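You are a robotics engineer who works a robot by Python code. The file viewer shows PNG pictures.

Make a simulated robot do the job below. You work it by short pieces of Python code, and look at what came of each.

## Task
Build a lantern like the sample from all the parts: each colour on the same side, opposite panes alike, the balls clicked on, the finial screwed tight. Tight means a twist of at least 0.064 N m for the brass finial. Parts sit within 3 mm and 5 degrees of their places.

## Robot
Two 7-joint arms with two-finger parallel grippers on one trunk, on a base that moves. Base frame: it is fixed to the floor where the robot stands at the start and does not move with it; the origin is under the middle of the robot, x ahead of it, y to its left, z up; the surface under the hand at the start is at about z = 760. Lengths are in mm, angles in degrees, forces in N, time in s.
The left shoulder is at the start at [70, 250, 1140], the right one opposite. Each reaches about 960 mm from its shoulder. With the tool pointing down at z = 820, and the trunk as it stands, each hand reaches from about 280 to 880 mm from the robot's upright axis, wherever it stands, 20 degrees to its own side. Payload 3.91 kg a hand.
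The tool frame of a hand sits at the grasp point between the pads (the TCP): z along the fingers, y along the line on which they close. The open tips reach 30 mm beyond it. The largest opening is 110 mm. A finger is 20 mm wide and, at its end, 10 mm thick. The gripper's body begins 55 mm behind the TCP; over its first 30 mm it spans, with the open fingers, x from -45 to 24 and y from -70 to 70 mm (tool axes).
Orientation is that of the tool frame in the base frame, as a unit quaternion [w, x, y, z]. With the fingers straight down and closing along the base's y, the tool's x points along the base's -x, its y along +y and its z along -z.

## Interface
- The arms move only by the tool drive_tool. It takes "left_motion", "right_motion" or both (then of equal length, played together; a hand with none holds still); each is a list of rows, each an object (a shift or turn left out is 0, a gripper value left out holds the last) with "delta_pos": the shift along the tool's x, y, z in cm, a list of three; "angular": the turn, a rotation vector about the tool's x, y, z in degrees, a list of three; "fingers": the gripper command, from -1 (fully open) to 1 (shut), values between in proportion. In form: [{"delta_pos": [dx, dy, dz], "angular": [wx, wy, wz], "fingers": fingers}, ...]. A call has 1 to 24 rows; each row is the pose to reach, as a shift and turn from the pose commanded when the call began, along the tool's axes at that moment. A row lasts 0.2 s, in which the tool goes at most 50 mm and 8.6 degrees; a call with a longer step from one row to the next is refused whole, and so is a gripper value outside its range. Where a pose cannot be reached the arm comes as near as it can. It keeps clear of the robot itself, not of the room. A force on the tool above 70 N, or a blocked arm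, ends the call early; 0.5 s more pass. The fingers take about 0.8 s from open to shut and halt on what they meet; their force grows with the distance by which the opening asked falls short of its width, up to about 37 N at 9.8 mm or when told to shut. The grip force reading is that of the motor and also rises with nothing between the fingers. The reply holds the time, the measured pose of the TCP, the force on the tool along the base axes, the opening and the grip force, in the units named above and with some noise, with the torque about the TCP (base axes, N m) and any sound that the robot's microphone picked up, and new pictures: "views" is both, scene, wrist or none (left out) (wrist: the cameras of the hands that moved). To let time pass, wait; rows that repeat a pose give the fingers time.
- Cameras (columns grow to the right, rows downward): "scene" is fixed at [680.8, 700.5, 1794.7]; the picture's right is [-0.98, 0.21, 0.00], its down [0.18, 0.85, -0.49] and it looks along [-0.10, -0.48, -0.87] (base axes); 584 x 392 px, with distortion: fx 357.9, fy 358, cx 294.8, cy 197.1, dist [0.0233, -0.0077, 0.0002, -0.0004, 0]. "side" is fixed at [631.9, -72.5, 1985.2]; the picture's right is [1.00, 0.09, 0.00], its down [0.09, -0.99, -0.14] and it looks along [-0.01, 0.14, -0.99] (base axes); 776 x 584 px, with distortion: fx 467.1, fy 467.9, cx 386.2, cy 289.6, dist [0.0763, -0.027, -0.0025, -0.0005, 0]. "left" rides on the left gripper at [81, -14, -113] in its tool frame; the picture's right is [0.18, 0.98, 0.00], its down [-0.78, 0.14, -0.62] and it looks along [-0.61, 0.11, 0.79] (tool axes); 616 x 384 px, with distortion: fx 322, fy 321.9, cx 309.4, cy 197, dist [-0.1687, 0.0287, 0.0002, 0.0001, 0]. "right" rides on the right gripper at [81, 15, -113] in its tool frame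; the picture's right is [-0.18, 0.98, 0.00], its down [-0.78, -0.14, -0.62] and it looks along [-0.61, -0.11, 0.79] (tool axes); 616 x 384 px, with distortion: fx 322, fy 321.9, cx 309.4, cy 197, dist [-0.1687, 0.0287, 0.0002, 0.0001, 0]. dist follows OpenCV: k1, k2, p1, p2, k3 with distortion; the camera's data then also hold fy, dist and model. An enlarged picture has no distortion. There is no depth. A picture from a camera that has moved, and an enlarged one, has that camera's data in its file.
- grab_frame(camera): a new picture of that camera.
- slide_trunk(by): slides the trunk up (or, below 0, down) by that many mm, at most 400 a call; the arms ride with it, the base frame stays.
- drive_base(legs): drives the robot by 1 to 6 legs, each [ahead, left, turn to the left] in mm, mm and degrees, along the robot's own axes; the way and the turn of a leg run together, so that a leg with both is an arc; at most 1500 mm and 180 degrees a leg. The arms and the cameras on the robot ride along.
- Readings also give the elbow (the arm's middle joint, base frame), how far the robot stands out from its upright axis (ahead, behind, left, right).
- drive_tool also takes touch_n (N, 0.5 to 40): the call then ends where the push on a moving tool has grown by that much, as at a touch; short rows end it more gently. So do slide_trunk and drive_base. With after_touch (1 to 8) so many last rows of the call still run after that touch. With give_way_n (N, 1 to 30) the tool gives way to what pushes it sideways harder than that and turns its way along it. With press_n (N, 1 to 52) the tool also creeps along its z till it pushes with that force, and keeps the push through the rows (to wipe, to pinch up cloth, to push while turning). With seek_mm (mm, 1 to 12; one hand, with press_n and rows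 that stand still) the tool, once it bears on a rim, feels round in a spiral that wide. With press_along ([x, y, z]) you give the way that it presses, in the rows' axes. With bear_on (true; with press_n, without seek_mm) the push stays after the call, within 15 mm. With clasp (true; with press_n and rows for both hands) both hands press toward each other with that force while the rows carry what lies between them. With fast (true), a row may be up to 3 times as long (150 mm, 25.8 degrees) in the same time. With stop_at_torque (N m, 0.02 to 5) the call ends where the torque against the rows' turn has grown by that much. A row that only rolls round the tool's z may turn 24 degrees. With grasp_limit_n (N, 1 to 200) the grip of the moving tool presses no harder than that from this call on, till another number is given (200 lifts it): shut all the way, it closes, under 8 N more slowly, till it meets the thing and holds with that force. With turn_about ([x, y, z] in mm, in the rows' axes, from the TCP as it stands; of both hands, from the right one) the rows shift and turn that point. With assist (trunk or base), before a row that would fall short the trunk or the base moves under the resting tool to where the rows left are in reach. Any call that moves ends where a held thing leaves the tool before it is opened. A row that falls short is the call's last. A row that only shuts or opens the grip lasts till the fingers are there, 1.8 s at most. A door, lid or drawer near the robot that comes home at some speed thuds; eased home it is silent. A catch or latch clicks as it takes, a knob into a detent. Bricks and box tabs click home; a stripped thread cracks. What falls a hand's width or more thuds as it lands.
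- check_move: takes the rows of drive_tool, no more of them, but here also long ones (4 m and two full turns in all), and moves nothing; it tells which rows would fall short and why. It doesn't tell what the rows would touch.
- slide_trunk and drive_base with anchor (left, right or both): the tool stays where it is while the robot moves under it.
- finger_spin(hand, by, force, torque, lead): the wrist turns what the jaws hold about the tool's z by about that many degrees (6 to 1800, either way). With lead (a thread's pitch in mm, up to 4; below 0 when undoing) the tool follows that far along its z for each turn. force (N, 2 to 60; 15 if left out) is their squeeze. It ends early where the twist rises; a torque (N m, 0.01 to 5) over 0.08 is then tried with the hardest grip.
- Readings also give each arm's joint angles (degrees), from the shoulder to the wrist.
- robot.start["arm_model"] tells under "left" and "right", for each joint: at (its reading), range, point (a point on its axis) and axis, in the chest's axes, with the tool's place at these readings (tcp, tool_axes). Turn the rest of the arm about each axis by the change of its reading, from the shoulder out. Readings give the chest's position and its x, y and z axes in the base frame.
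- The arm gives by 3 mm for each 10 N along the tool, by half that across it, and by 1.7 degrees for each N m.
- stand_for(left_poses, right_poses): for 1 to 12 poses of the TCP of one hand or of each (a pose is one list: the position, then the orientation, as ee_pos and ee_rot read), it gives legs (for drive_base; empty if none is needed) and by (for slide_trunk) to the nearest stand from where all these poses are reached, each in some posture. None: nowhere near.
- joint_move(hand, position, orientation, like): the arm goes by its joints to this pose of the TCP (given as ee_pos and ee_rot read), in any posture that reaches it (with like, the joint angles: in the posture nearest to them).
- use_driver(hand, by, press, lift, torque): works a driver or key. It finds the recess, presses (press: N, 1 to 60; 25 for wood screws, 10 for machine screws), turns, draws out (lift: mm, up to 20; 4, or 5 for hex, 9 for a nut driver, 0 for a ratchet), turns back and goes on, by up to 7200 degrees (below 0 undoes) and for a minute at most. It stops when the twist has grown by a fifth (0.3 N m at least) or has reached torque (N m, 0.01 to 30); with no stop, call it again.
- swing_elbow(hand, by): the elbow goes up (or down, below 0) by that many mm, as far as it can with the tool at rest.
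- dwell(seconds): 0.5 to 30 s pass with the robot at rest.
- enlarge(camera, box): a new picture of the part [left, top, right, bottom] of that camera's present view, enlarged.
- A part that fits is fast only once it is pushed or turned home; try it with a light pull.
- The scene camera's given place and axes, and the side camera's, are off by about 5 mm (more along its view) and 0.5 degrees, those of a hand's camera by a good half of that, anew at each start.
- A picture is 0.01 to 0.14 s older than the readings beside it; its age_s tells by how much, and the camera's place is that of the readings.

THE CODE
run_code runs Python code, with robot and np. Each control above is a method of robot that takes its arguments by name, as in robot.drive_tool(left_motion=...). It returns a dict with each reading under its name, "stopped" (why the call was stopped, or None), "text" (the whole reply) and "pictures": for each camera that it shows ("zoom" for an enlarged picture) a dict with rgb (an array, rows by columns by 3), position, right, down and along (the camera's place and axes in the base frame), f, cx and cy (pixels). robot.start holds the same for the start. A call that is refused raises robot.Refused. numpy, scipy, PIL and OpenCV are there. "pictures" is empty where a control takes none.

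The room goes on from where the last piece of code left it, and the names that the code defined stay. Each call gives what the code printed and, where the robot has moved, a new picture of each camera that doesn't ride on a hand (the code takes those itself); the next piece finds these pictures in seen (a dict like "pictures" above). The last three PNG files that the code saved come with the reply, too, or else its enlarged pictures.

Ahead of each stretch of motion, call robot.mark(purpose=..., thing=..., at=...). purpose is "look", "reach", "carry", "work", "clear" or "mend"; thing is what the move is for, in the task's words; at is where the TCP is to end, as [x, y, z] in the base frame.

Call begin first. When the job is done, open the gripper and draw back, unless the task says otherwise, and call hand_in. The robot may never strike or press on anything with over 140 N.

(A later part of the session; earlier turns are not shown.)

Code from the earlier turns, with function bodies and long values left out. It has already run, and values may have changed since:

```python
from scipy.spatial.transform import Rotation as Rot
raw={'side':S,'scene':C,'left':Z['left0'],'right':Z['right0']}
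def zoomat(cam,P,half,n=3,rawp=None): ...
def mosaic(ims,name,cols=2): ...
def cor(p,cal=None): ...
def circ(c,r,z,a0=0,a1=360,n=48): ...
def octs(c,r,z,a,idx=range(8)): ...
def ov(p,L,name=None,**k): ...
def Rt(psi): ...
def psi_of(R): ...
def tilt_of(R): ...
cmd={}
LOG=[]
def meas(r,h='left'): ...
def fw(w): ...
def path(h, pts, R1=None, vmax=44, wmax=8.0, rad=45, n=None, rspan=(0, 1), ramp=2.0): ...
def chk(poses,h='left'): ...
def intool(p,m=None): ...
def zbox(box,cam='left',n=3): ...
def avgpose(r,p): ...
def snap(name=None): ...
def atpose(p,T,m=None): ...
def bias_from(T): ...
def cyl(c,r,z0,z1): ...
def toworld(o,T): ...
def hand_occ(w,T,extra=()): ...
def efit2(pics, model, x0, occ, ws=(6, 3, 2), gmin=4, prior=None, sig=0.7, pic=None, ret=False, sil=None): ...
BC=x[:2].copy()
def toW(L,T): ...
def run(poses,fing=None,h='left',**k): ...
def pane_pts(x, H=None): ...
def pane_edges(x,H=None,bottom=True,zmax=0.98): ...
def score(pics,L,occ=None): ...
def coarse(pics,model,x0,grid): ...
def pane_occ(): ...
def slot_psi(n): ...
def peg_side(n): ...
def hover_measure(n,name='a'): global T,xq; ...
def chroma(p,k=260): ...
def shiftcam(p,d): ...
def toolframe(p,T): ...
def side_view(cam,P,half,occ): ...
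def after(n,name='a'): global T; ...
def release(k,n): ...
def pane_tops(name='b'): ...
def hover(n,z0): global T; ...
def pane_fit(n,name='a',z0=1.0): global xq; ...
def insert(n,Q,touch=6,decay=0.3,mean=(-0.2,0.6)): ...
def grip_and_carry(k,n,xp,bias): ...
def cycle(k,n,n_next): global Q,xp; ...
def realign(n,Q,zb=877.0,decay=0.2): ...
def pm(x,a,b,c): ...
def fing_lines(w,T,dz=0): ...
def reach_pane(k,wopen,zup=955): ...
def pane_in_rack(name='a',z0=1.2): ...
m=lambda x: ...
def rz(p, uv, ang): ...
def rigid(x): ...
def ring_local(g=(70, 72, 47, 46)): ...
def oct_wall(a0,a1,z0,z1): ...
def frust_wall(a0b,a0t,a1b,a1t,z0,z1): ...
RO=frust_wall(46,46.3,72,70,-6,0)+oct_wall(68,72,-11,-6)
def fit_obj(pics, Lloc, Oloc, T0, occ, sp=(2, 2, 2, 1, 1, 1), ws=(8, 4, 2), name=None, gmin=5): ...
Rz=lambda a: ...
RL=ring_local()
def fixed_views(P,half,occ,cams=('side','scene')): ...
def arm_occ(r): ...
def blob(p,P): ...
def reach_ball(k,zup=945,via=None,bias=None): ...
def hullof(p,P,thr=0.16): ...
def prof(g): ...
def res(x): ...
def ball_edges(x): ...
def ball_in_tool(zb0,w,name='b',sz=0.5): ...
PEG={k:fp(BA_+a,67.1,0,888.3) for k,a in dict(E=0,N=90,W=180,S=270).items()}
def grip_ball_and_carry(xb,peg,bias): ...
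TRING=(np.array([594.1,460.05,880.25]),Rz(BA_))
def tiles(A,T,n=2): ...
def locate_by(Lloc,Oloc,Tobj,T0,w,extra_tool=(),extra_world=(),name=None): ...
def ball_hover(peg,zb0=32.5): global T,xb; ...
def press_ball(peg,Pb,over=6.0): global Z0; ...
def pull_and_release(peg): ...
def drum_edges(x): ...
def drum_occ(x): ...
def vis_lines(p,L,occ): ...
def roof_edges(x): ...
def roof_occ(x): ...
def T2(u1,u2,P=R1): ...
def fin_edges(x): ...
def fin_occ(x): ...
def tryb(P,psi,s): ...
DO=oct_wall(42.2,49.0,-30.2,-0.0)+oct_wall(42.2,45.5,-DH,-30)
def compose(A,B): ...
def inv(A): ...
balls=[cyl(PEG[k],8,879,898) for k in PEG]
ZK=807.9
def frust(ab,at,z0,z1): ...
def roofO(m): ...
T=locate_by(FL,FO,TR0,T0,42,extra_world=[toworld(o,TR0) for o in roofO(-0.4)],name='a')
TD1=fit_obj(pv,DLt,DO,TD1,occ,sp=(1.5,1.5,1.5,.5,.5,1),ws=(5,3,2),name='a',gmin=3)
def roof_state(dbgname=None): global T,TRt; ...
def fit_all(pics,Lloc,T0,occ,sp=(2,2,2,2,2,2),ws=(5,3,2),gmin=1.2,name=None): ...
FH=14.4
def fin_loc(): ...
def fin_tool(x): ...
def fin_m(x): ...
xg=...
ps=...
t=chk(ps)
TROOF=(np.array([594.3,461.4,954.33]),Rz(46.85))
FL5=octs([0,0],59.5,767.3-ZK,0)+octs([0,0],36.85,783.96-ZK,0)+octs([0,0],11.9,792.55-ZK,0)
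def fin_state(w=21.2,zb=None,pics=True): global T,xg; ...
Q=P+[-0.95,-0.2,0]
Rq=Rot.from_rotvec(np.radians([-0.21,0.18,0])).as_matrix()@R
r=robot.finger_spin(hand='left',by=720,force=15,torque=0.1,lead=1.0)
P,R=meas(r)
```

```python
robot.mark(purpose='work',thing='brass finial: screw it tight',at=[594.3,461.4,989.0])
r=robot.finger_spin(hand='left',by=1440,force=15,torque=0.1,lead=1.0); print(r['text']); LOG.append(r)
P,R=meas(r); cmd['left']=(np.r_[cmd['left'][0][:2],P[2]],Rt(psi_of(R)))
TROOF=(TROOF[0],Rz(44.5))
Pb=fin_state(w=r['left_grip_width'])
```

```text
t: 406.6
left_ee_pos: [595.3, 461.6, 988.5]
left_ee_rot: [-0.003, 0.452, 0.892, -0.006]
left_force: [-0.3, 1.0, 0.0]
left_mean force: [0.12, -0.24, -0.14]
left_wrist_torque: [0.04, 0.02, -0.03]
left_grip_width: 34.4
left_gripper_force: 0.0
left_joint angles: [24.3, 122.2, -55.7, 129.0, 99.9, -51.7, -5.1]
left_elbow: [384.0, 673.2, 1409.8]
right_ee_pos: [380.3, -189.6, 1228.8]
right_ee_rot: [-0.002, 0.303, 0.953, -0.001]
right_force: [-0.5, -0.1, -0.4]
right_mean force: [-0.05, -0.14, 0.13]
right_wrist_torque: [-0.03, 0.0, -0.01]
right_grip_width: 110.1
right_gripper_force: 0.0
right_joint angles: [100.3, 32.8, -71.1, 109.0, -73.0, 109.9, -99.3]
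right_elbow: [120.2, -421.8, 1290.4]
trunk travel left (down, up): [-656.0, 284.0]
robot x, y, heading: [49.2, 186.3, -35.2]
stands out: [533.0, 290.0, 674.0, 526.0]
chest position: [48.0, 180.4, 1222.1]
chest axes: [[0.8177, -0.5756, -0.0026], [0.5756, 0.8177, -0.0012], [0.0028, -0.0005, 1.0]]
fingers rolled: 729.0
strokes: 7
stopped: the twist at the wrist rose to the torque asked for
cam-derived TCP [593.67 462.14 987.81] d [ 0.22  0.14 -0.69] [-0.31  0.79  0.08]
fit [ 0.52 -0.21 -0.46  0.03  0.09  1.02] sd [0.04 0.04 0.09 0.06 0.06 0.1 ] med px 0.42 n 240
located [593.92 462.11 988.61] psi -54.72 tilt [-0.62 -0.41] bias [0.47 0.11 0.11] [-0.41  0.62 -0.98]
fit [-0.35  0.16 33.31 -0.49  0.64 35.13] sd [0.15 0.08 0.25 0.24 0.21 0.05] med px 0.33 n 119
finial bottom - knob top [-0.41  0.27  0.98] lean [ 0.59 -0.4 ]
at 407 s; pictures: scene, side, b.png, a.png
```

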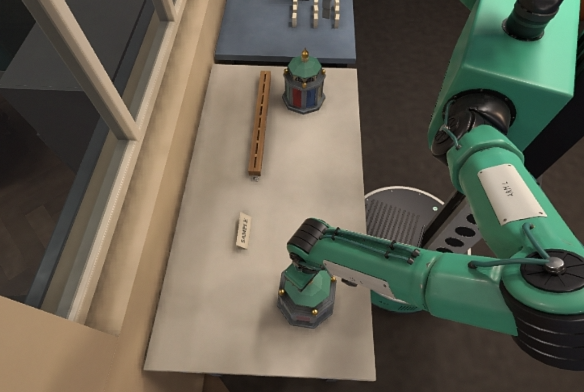

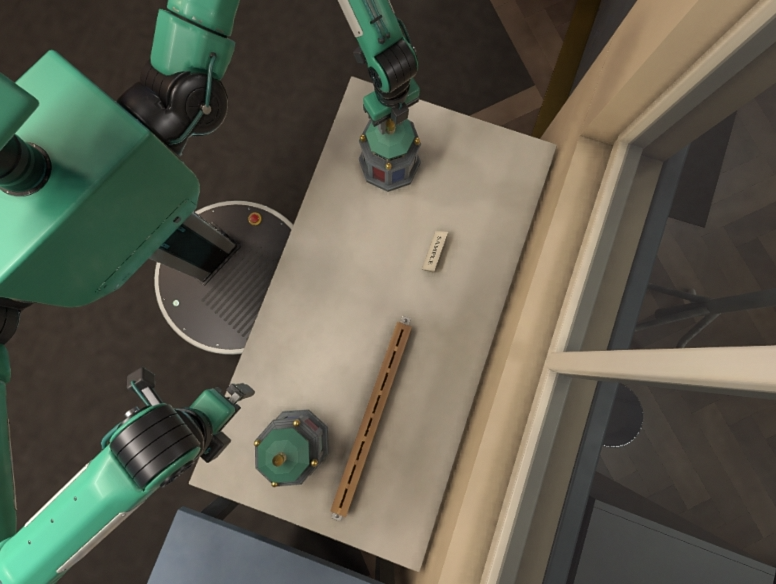

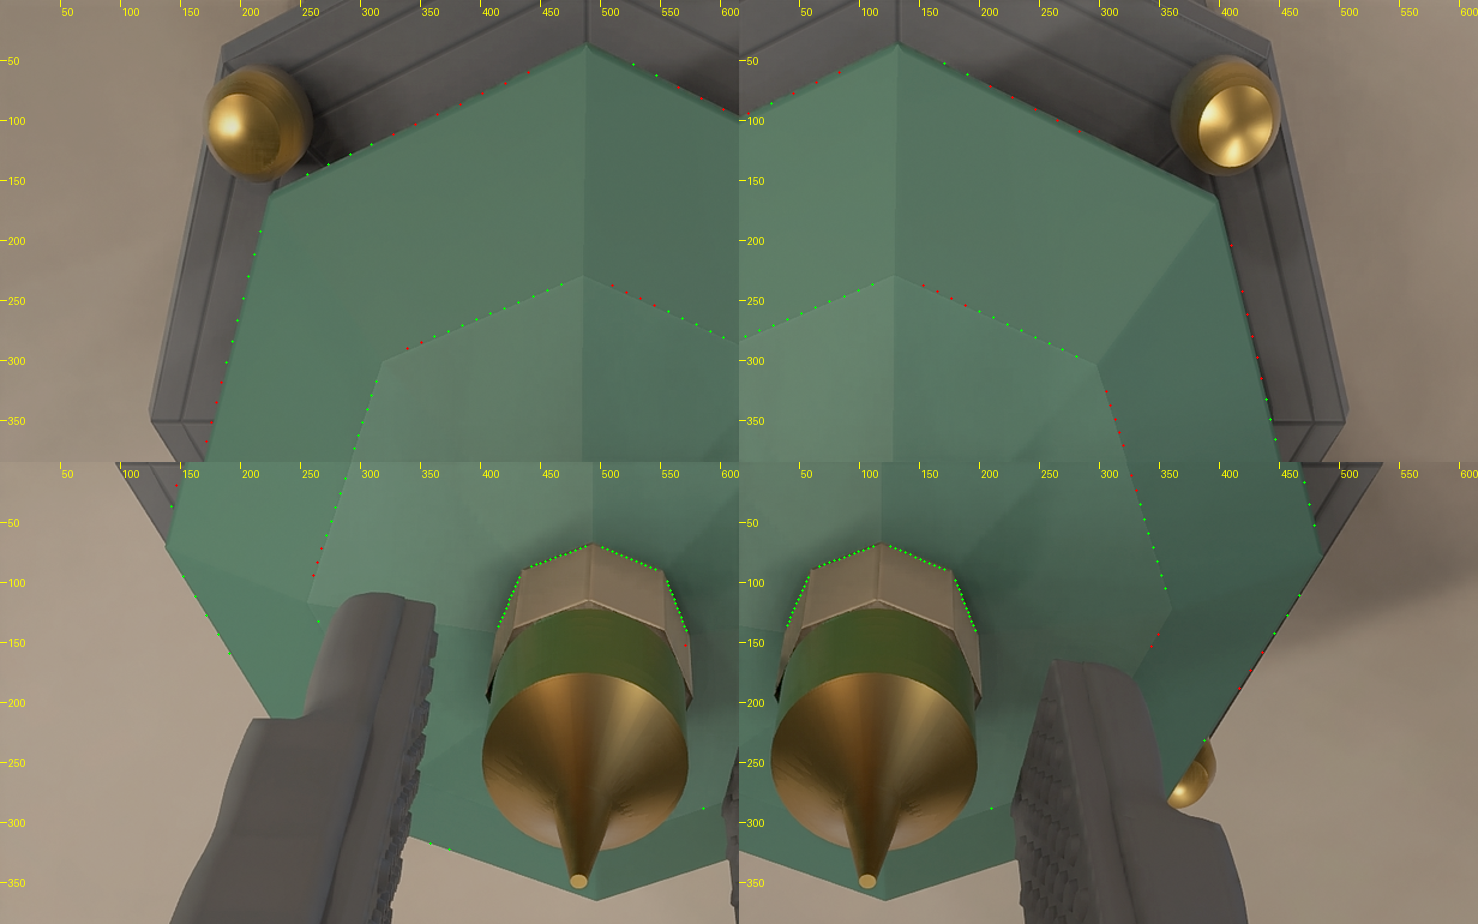

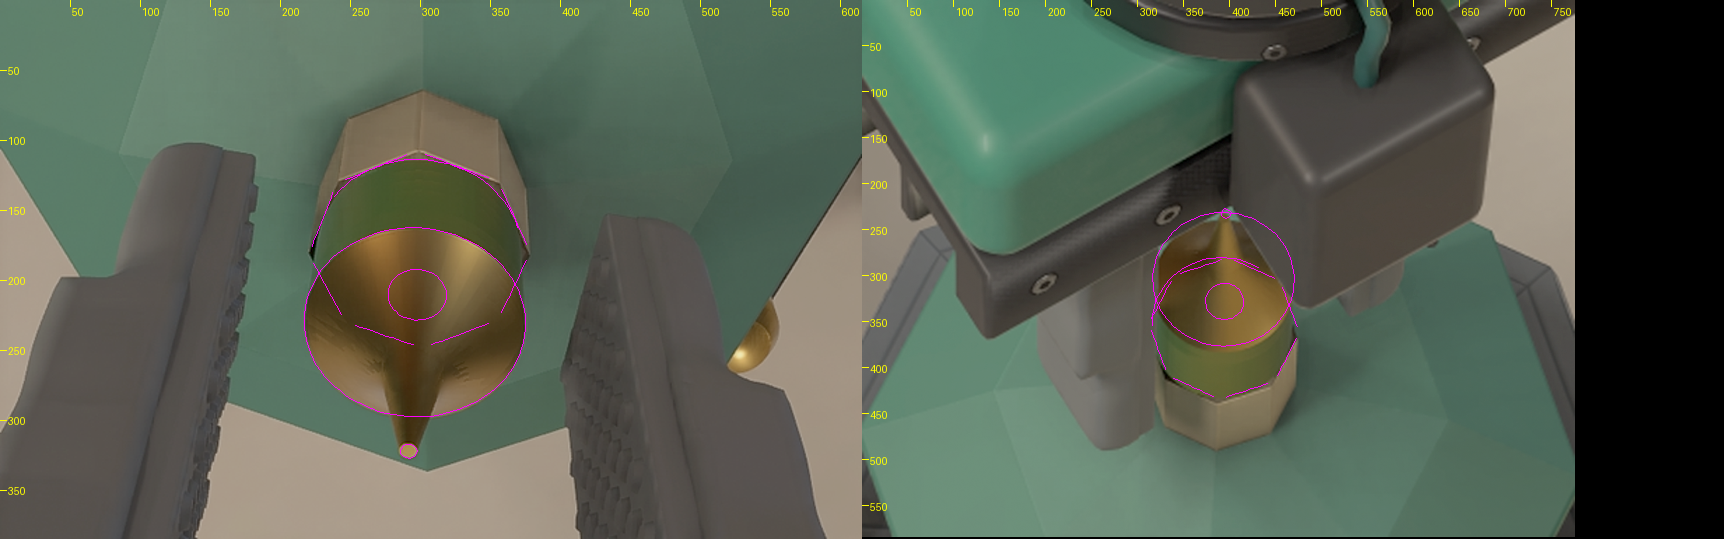

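```python
P,R=meas(LOG[-1]); cmd['left']=(np.array([594.4,461.9,988.3]),R)
robot.mark(purpose='clear',thing='lantern',at=[510,610,1085])
P,R=cmd['left']
ps=path('left',[[P[0],P[1],1062],[510,610,1085]],R,rad=[22],vmax=36,ramp=3.0); t=chk(ps)
for p_,R_ in ps: print(p_)
assert 'every row' in t
r=run(ps,[fw(60),fw(90)]+[-1.0]*(len(ps)-2))
pv=[cor(zoomat(c,np.r_[BC,875],135,n=6)) for c in ('side','scene')]
sv=[cor(zoomat(c,np.array([429.5,-296.8,875]),135,n=6)) for c in ('side','scene')]
mosaic([ov(pv[0],[],scale=1.15,gamma=0.7),ov(pv[1],[],scale=1.5,gamma=0.7),ov(sv[0],[],scale=1.15,gamma=0.7),ov(sv[1],[],scale=1.5,gamma=0.7)],'a')
snap('b')
```

```text
10 rows: every row is in reach
[594.4  461.9  993.95]
[ 594.4   461.9  1010.89]
[ 594.4   461.9  1039.13]
[ 584.71  478.9  1063.5 ]
[ 568.19  507.89 1069.14]
[ 551.57  537.06 1073.67]
[ 534.94  566.24 1078.2 ]
[ 521.08  590.55 1081.98]
[ 512.77  605.14 1084.24]
[ 510.  610. 1085.]
t 409.0 P [ 510.1  610.3 1087.9] psi -53.65 tilt [-0.98 -0.41] F [-0.1, 0.9, -0.1] T [-0.03, 0.0, 0.0] w 109.6 gf 0.1 q [53, 146, -75, 127, 112, -67, -38] d [0.1 0.3 2.9]
cam-derived TCP [ 510.    610.47 1085.55] d [-0.    0.47  0.55] [0.17 0.3  0.06]
at 409 s; pictures: scene, side, a.png, b.png
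```

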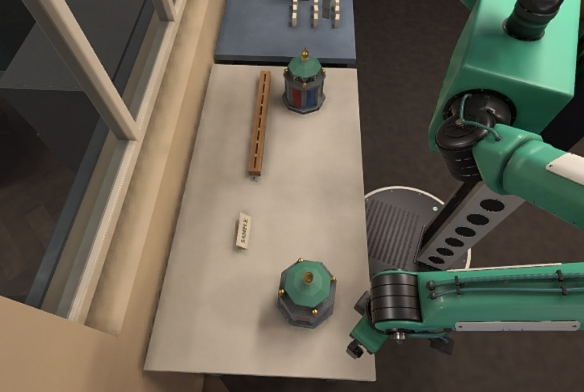

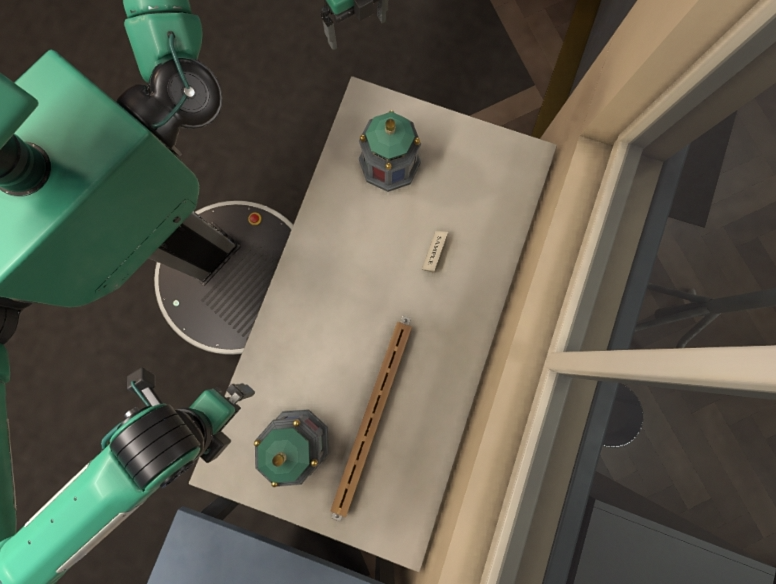

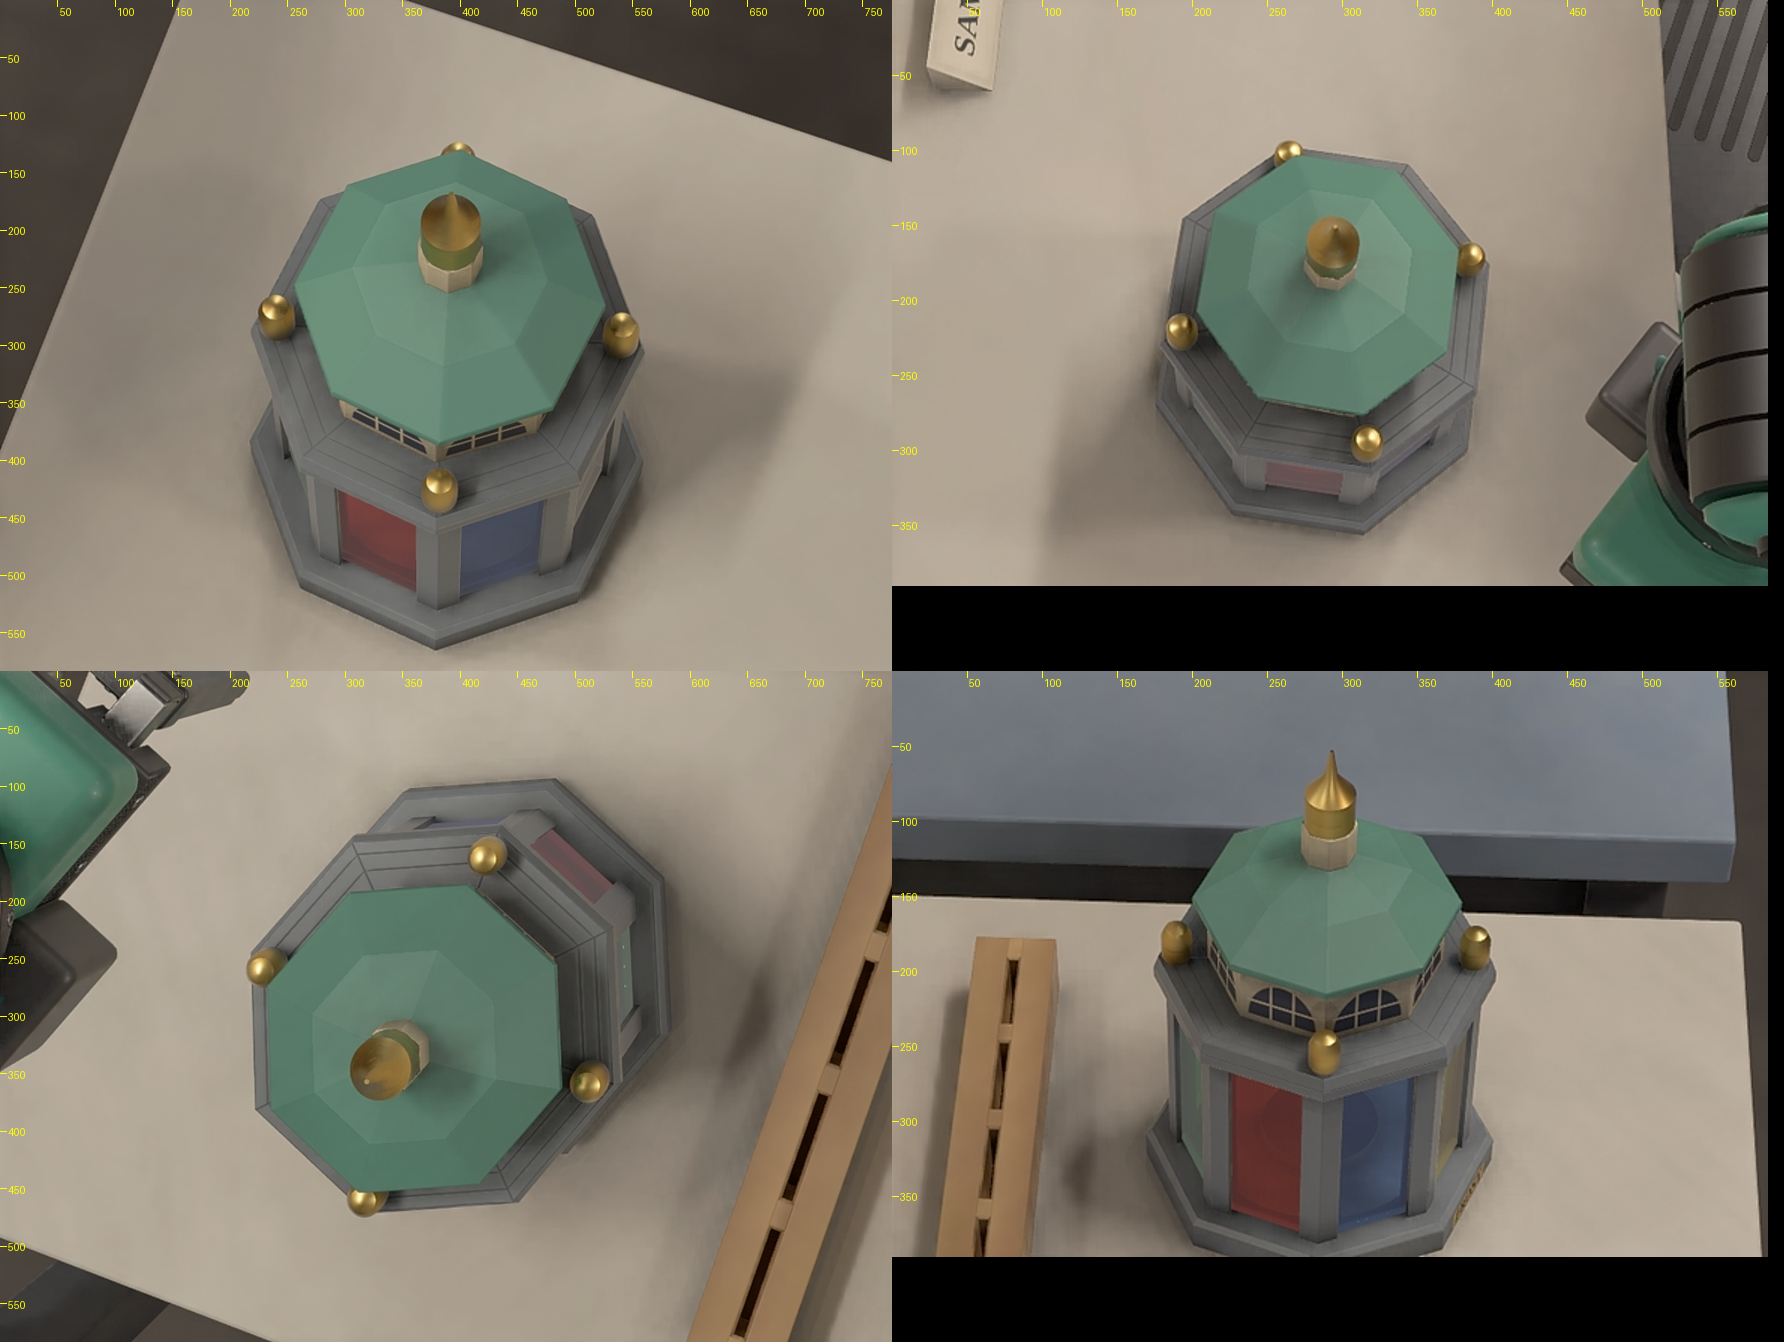

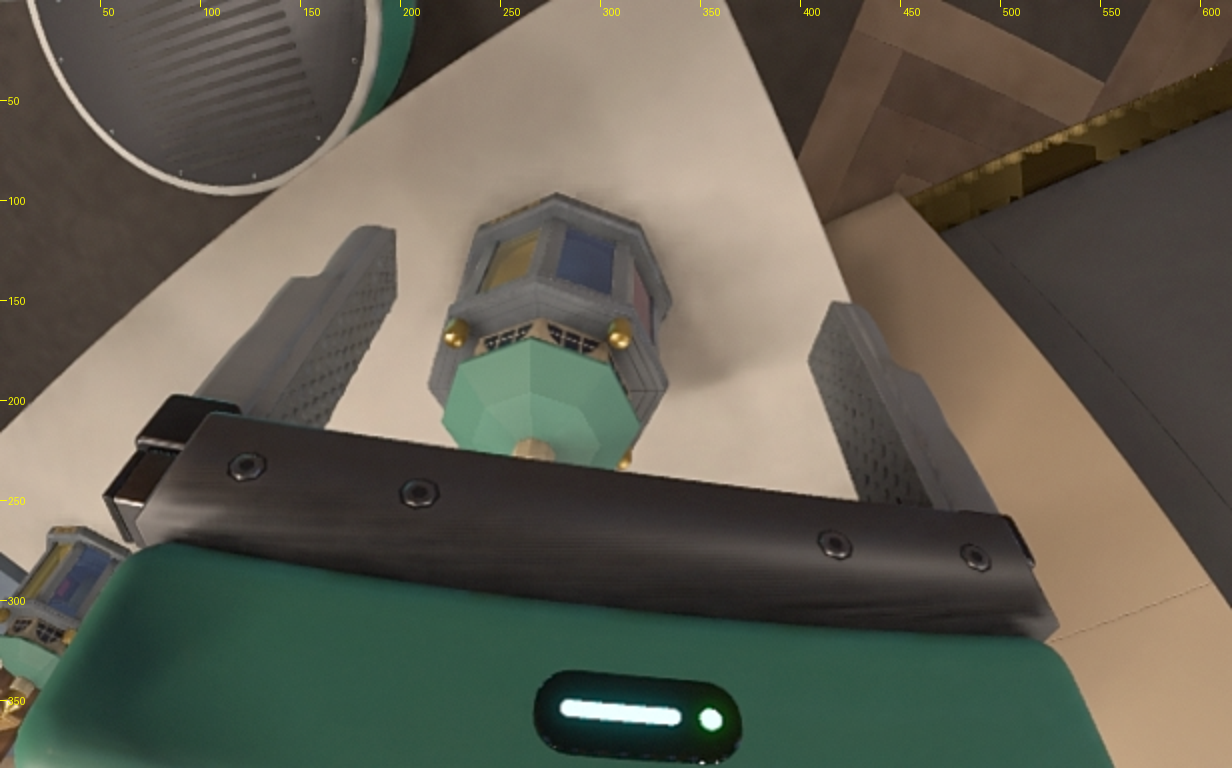

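```python
pv=[cor(zoomat(c,np.r_[BC,915],85,n=8)) for c in ('side','scene')]
fin_o=[cyl(TROOF[0][:2],11.5,954.5,970),cyl(TROOF[0][:2],5,969,990)]
TRF3=fit_all(pv,FL5,(np.array([593.9,460.6,954.3]),Rz(45.5)),[toworld(o,TROOF) for o in roofO(-0.9)]+fin_o,ws=(5,3,2)); 
Trg=fit_obj(pv,RL,RO,TRING,[toworld(o,TRF3) for o in roofO(0.5)]+[toworld(o,TD1) for o in DO]+balls,sp=(1.5,1.5,1.5,.3,.3,1),ws=(5,3,2),gmin=3)
print('roof',TRF3[0],np.degrees(Rot.from_matrix(TRF3[1]).as_rotvec()),'ring',Trg[0],np.degrees(Rot.from_matrix(Trg[1]).as_rotvec()))
pf=[cor(zoomat(c,np.r_[BC,965],30,n=8)) for c in ('side','scene')]
m=lambda x:[circ(x[:2],11,x[2]+FH),circ(x[:2],0.75,x[2]+35.2)]
xx=efit2(pf,m,np.r_[TRF3[0]],[cyl(TRF3[0][:2],3,969,982)],ws=(4,2),gmin=2); print('finial base - knob top',xx-TRF3[0])
ims=[ov(pf[0],[],scale=0.7,gamma=0.7),ov(pf[1],[],scale=0.93,gamma=0.7),ov(zbox([215,90,345,240],n=5),[],scale=0.88,gamma=0.7)]
for k,c in (('E','side'),('S','side'),('W','side'),('N','scene'),('E','scene'),('W','scene')):
    z=cor(zoomat(c,PEG[k],20,n=6)); q=PEG[k][:2]+Trg[0][:2]-TRING[0][:2]
    ims.append(ov(z,[circ(q,5.0,880.25+16.2)],scale=0.7 if c=='side' else 0.93,gamma=0.7))
mosaic(ims,'a',cols=3)
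```

```text
fit [ 0.17  0.12 -0.05 -0.24 -0.08  0.71] sd [0.05 0.05 0.07 0.07 0.09 0.14] med px 0.29 n 473
fit [-0.28  0.42 -0.25 -0.06  0.03 -0.29] sd [0.06 0.07 0.18 0.18 0.19 0.15] med px 0.22 n 124
roof [594.07 460.72 954.25] [-0.26  0.01 46.21] ring [593.82 460.47 880.  ] [-0.06  0.03  1.87]
fit [594.03 460.77 954.94] sd [0.01 0.01 0.03] med px 0.26 n 190
finial base - knob top [-0.04  0.05  0.7 ]
at 409 s; pictures: a.png
```

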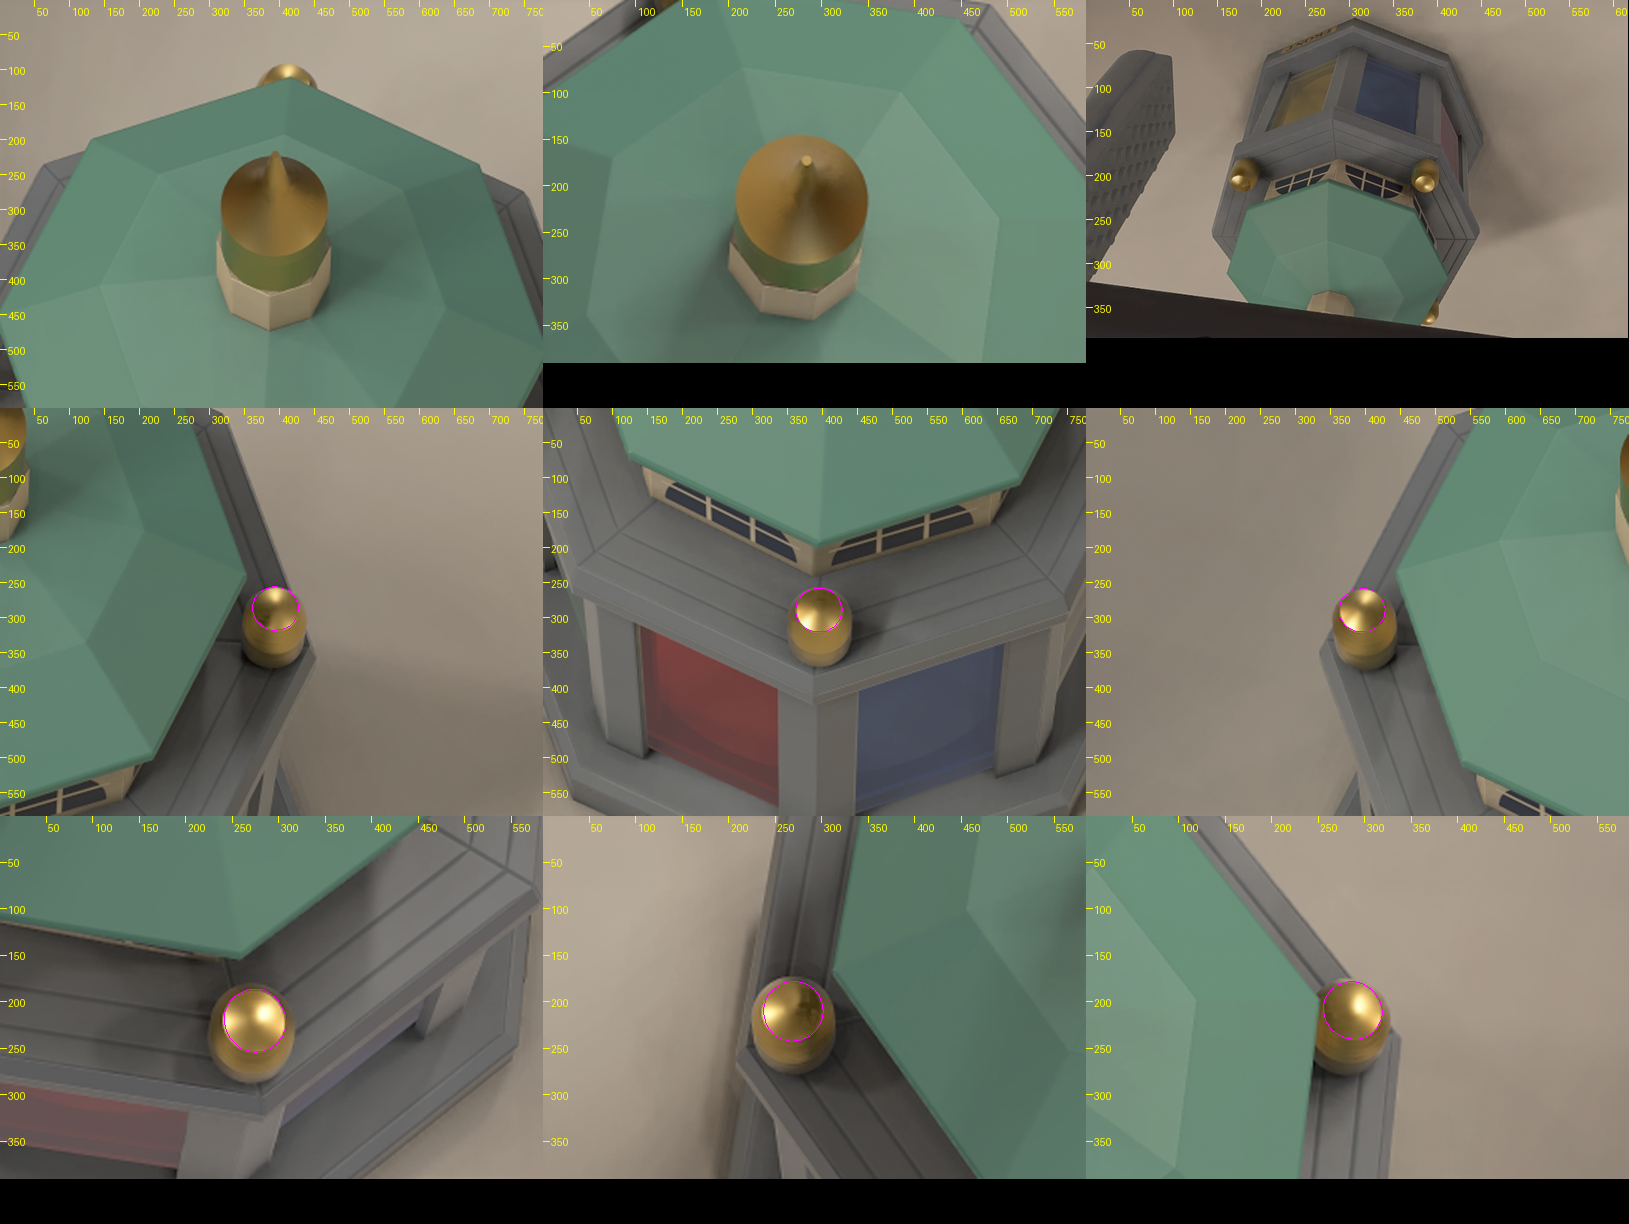

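```python
def top_gap(c0,a0,zk):
    c0=np.array(c0,float)
    pf=[cor(zoomat(c,np.r_[c0,zk+8],34,n=10)) for c in ('side','scene')]
    def m(x): # roof centre xy, knob-foot z, angle, finial shoulder z, tip z
        return octs(x[:2],11.9,x[2],x[3])+octs(x[:2],36.85,x[2]-8.59,x[3])+[circ(x[:2],11,x[4]),circ(x[:2],0.75,x[5],n=16)]
    x=np.array([c0[0],c0[1],zk-15.35,a0,zk+15,zk+35.9])
    x=coarse(pf,lambda x:m(x)[-2:-1]+m(x)[:8],x,{0:np.arange(-2,2.1,0.4),1:np.arange(-2,2.1,0.4)})
    for it in range(2):
        oc=[cyl(x[:2],10.6,x[2]+0.3,x[4]-0.3),cyl(x[:2],3,x[4]-1,x[4]+12)]
        x=efit2(pf,m,x,oc,ws=(5,3,2),gmin=1.0)
    print('shoulder - knob foot',x[4]-x[2],'tip - knob foot',x[5]-x[2]); return [ov(p,m(x),scale=s,gamma=0.7) for p,s in zip(pf,(1.0,1.33))]
i1=top_gap([594.05,460.75],46.2,954.3)
i2=top_gap([429.5,-296.8],30.0,954.3)
mosaic(i1+i2,'a')
```

```text
fit [594.06 460.74 938.6   46.33 969.3  990.39] sd [0.01 0.01 0.03 0.09 0.04 0.07] med px 0.21 n 374
fit [594.06 460.74 938.6   46.33 969.3  990.39] sd [0.01 0.01 0.03 0.09 0.04 0.07] med px 0.21 n 374
shoulder - knob foot 30.69265306609475 tip - knob foot 51.78339432822361
fit [ 429.49 -296.54  939.36   31.68  969.66  990.62] sd [0.01 0.02 0.04 0.09 0.05 0.06] med px 0.37 n 366
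fit [ 429.49 -296.54  939.37   31.68  969.66  990.62] sd [0.01 0.02 0.04 0.09 0.05 0.06] med px 0.37 n 365
shoulder - knob foot 30.292396535480066 tip - knob foot 51.25772849962823
at 409 s; pictures: a.png
```

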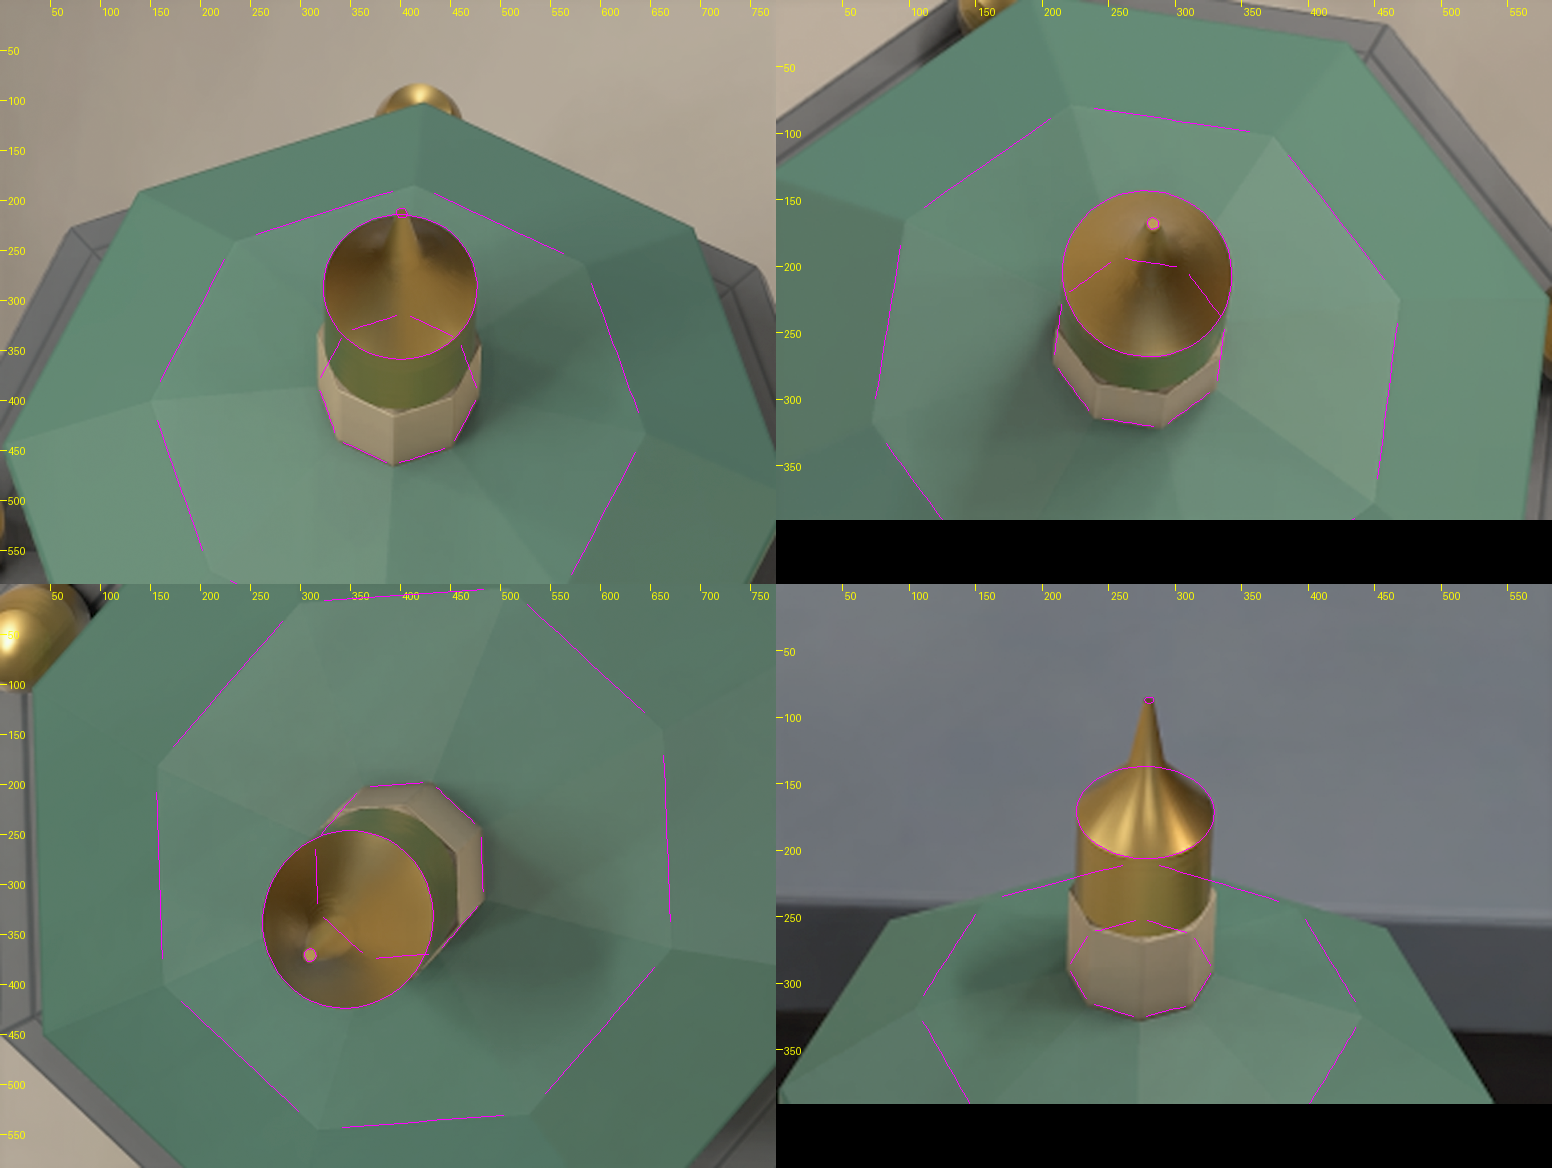

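```python
def top_gap2(c0,a0,zk,half=44):
    c0=np.array(c0,float)
    pf=[cor(zoomat(c,np.r_[c0,zk+2],half,n=16)) for c in ('side','scene')]
    oc=[cyl(c0,12.5,zk-15,zk+16),cyl(c0,5,zk,zk+36)]
    a=efit2(pf,lambda x:octs(x[:2],x[3],x[2],x[4]),[c0[0],c0[1],zk-24,36.85,a0],oc,ws=(4,2,2),gmin=0.8)
    pf2=[cor(zoomat(c,np.r_[c0,zk+18],24,n=16)) for c in ('side','scene')]
    b=efit2(pf2,lambda x:[circ(x[:2],x[3],x[2],n=120)],[c0[0],c0[1],zk+15,11],[cyl(c0,3.5,zk,zk+36)],ws=(5,3,2),gmin=2)
    c=efit2(pf2,lambda x:[circ(x[:2],x[3],x[2],n=24)],[b[0],b[1],b[2]+21,0.75],[],ws=(3,2,2),gmin=2)
    print('>> shoulder-mid',b[:3]-a[:3],'tip-mid',c[:3]-a[:3]); return pf2
p1=top_gap2([594.06,460.74],46.3,954.1)
p2=top_gap2([429.5,-296.54],31.7,954.6)
pj=[cor(zoomat(c,np.r_[594.06,460.74,953],16,n=16)) for c in ('side','scene')]+[cor(zoomat(c,np.r_[429.5,-296.54,953],16,n=16)) for c in ('side','scene')]
mosaic([ov(p,[],scale=s,gamma=0.7) for p,s in zip(pj,(1,1.33,1,1.33))],'a')
```

```text
fit [594.09 460.7  930.09  36.81  46.32] sd [0.01 0.02 0.05 0.01 0.1 ] med px 0.21 n 157
fit [594.04 460.74 969.26  10.98] sd [0.01 0.01 0.03 0.01] med px 0.2 n 227
fit [594.01 460.74 990.34   0.78] sd [0.02 0.02 0.06 0.02] med px 0.19 n 47
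>> shoulder-mid [-0.05  0.04 39.17] tip-mid [-0.08  0.04 60.25]
fit [ 429.49 -296.53  930.9    36.83   31.69] sd [0.02 0.02 0.07 0.01 0.09] med px 0.22 n 150
fit [ 429.43 -296.52  969.66   10.99] sd [0.01 0.02 0.04 0.01] med px 0.21 n 225
fit [ 429.36 -296.52  990.59    0.8 ] sd [0.03 0.04 0.08 0.02] med px 0.19 n 47
>> shoulder-mid [-0.06  0.01 38.76] tip-mid [-0.13  0.01 59.69]
at 409 s; pictures: a.png
```

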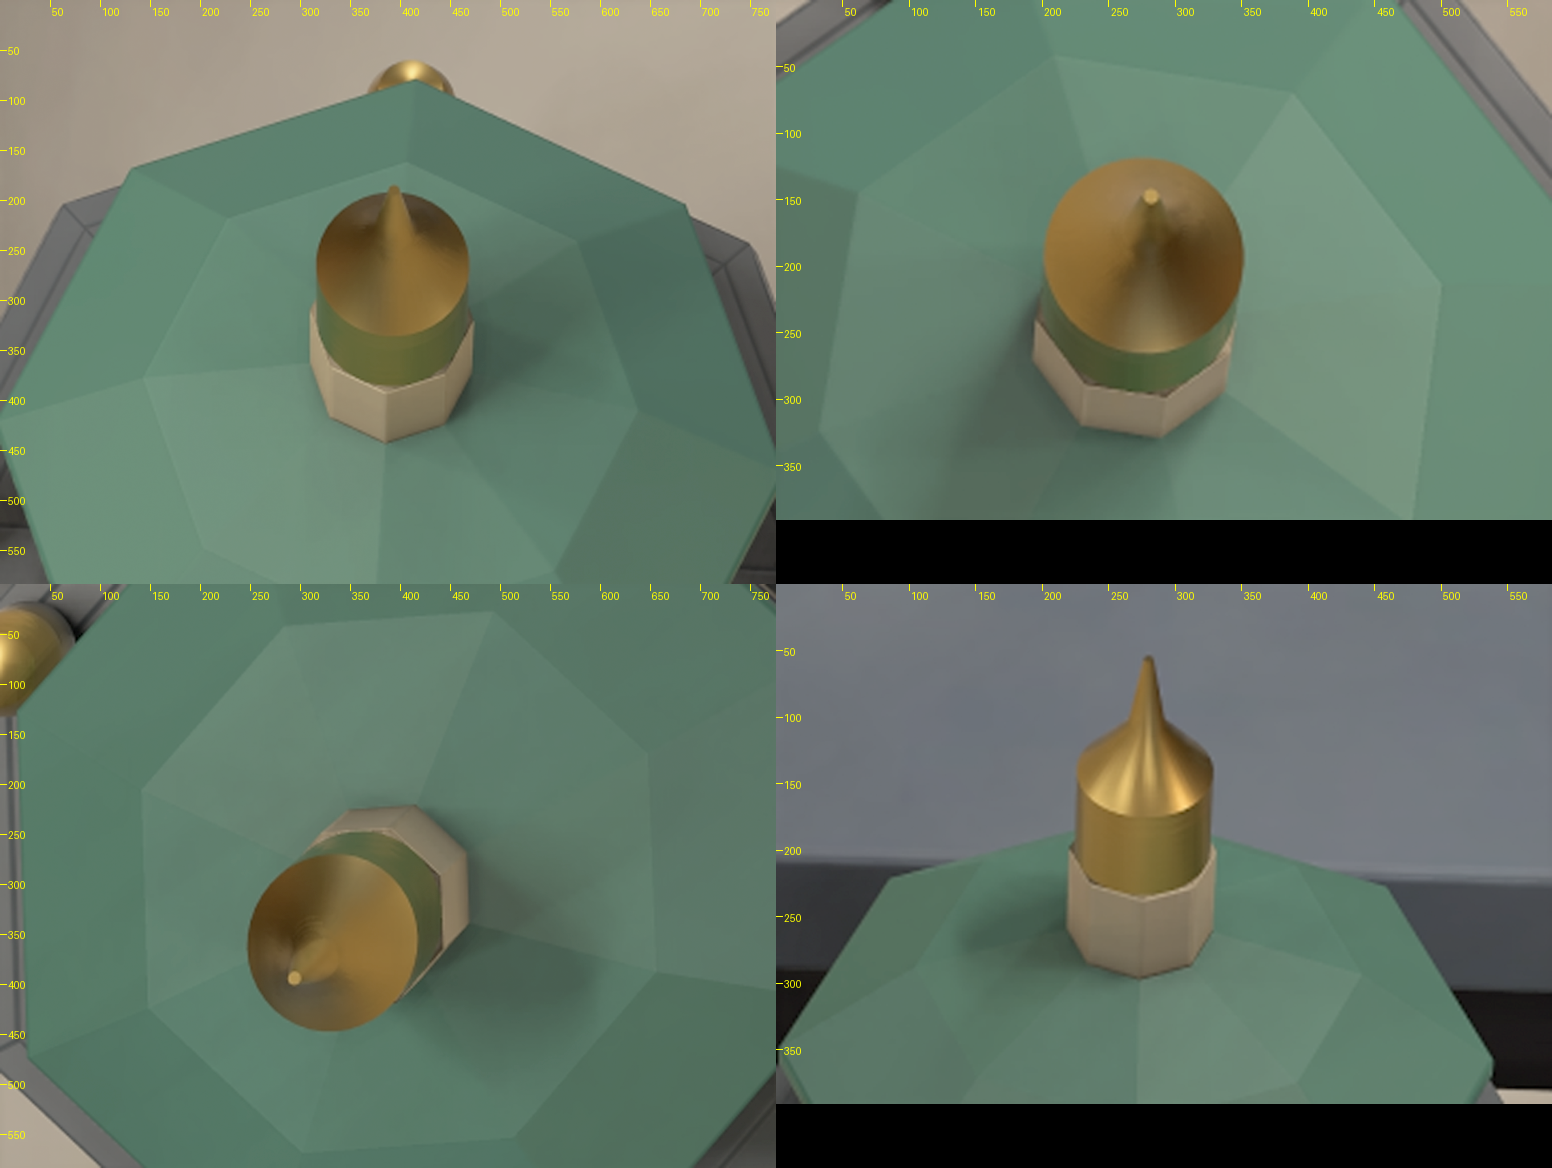

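Request:
hand_in()

```text
Handed in.
```

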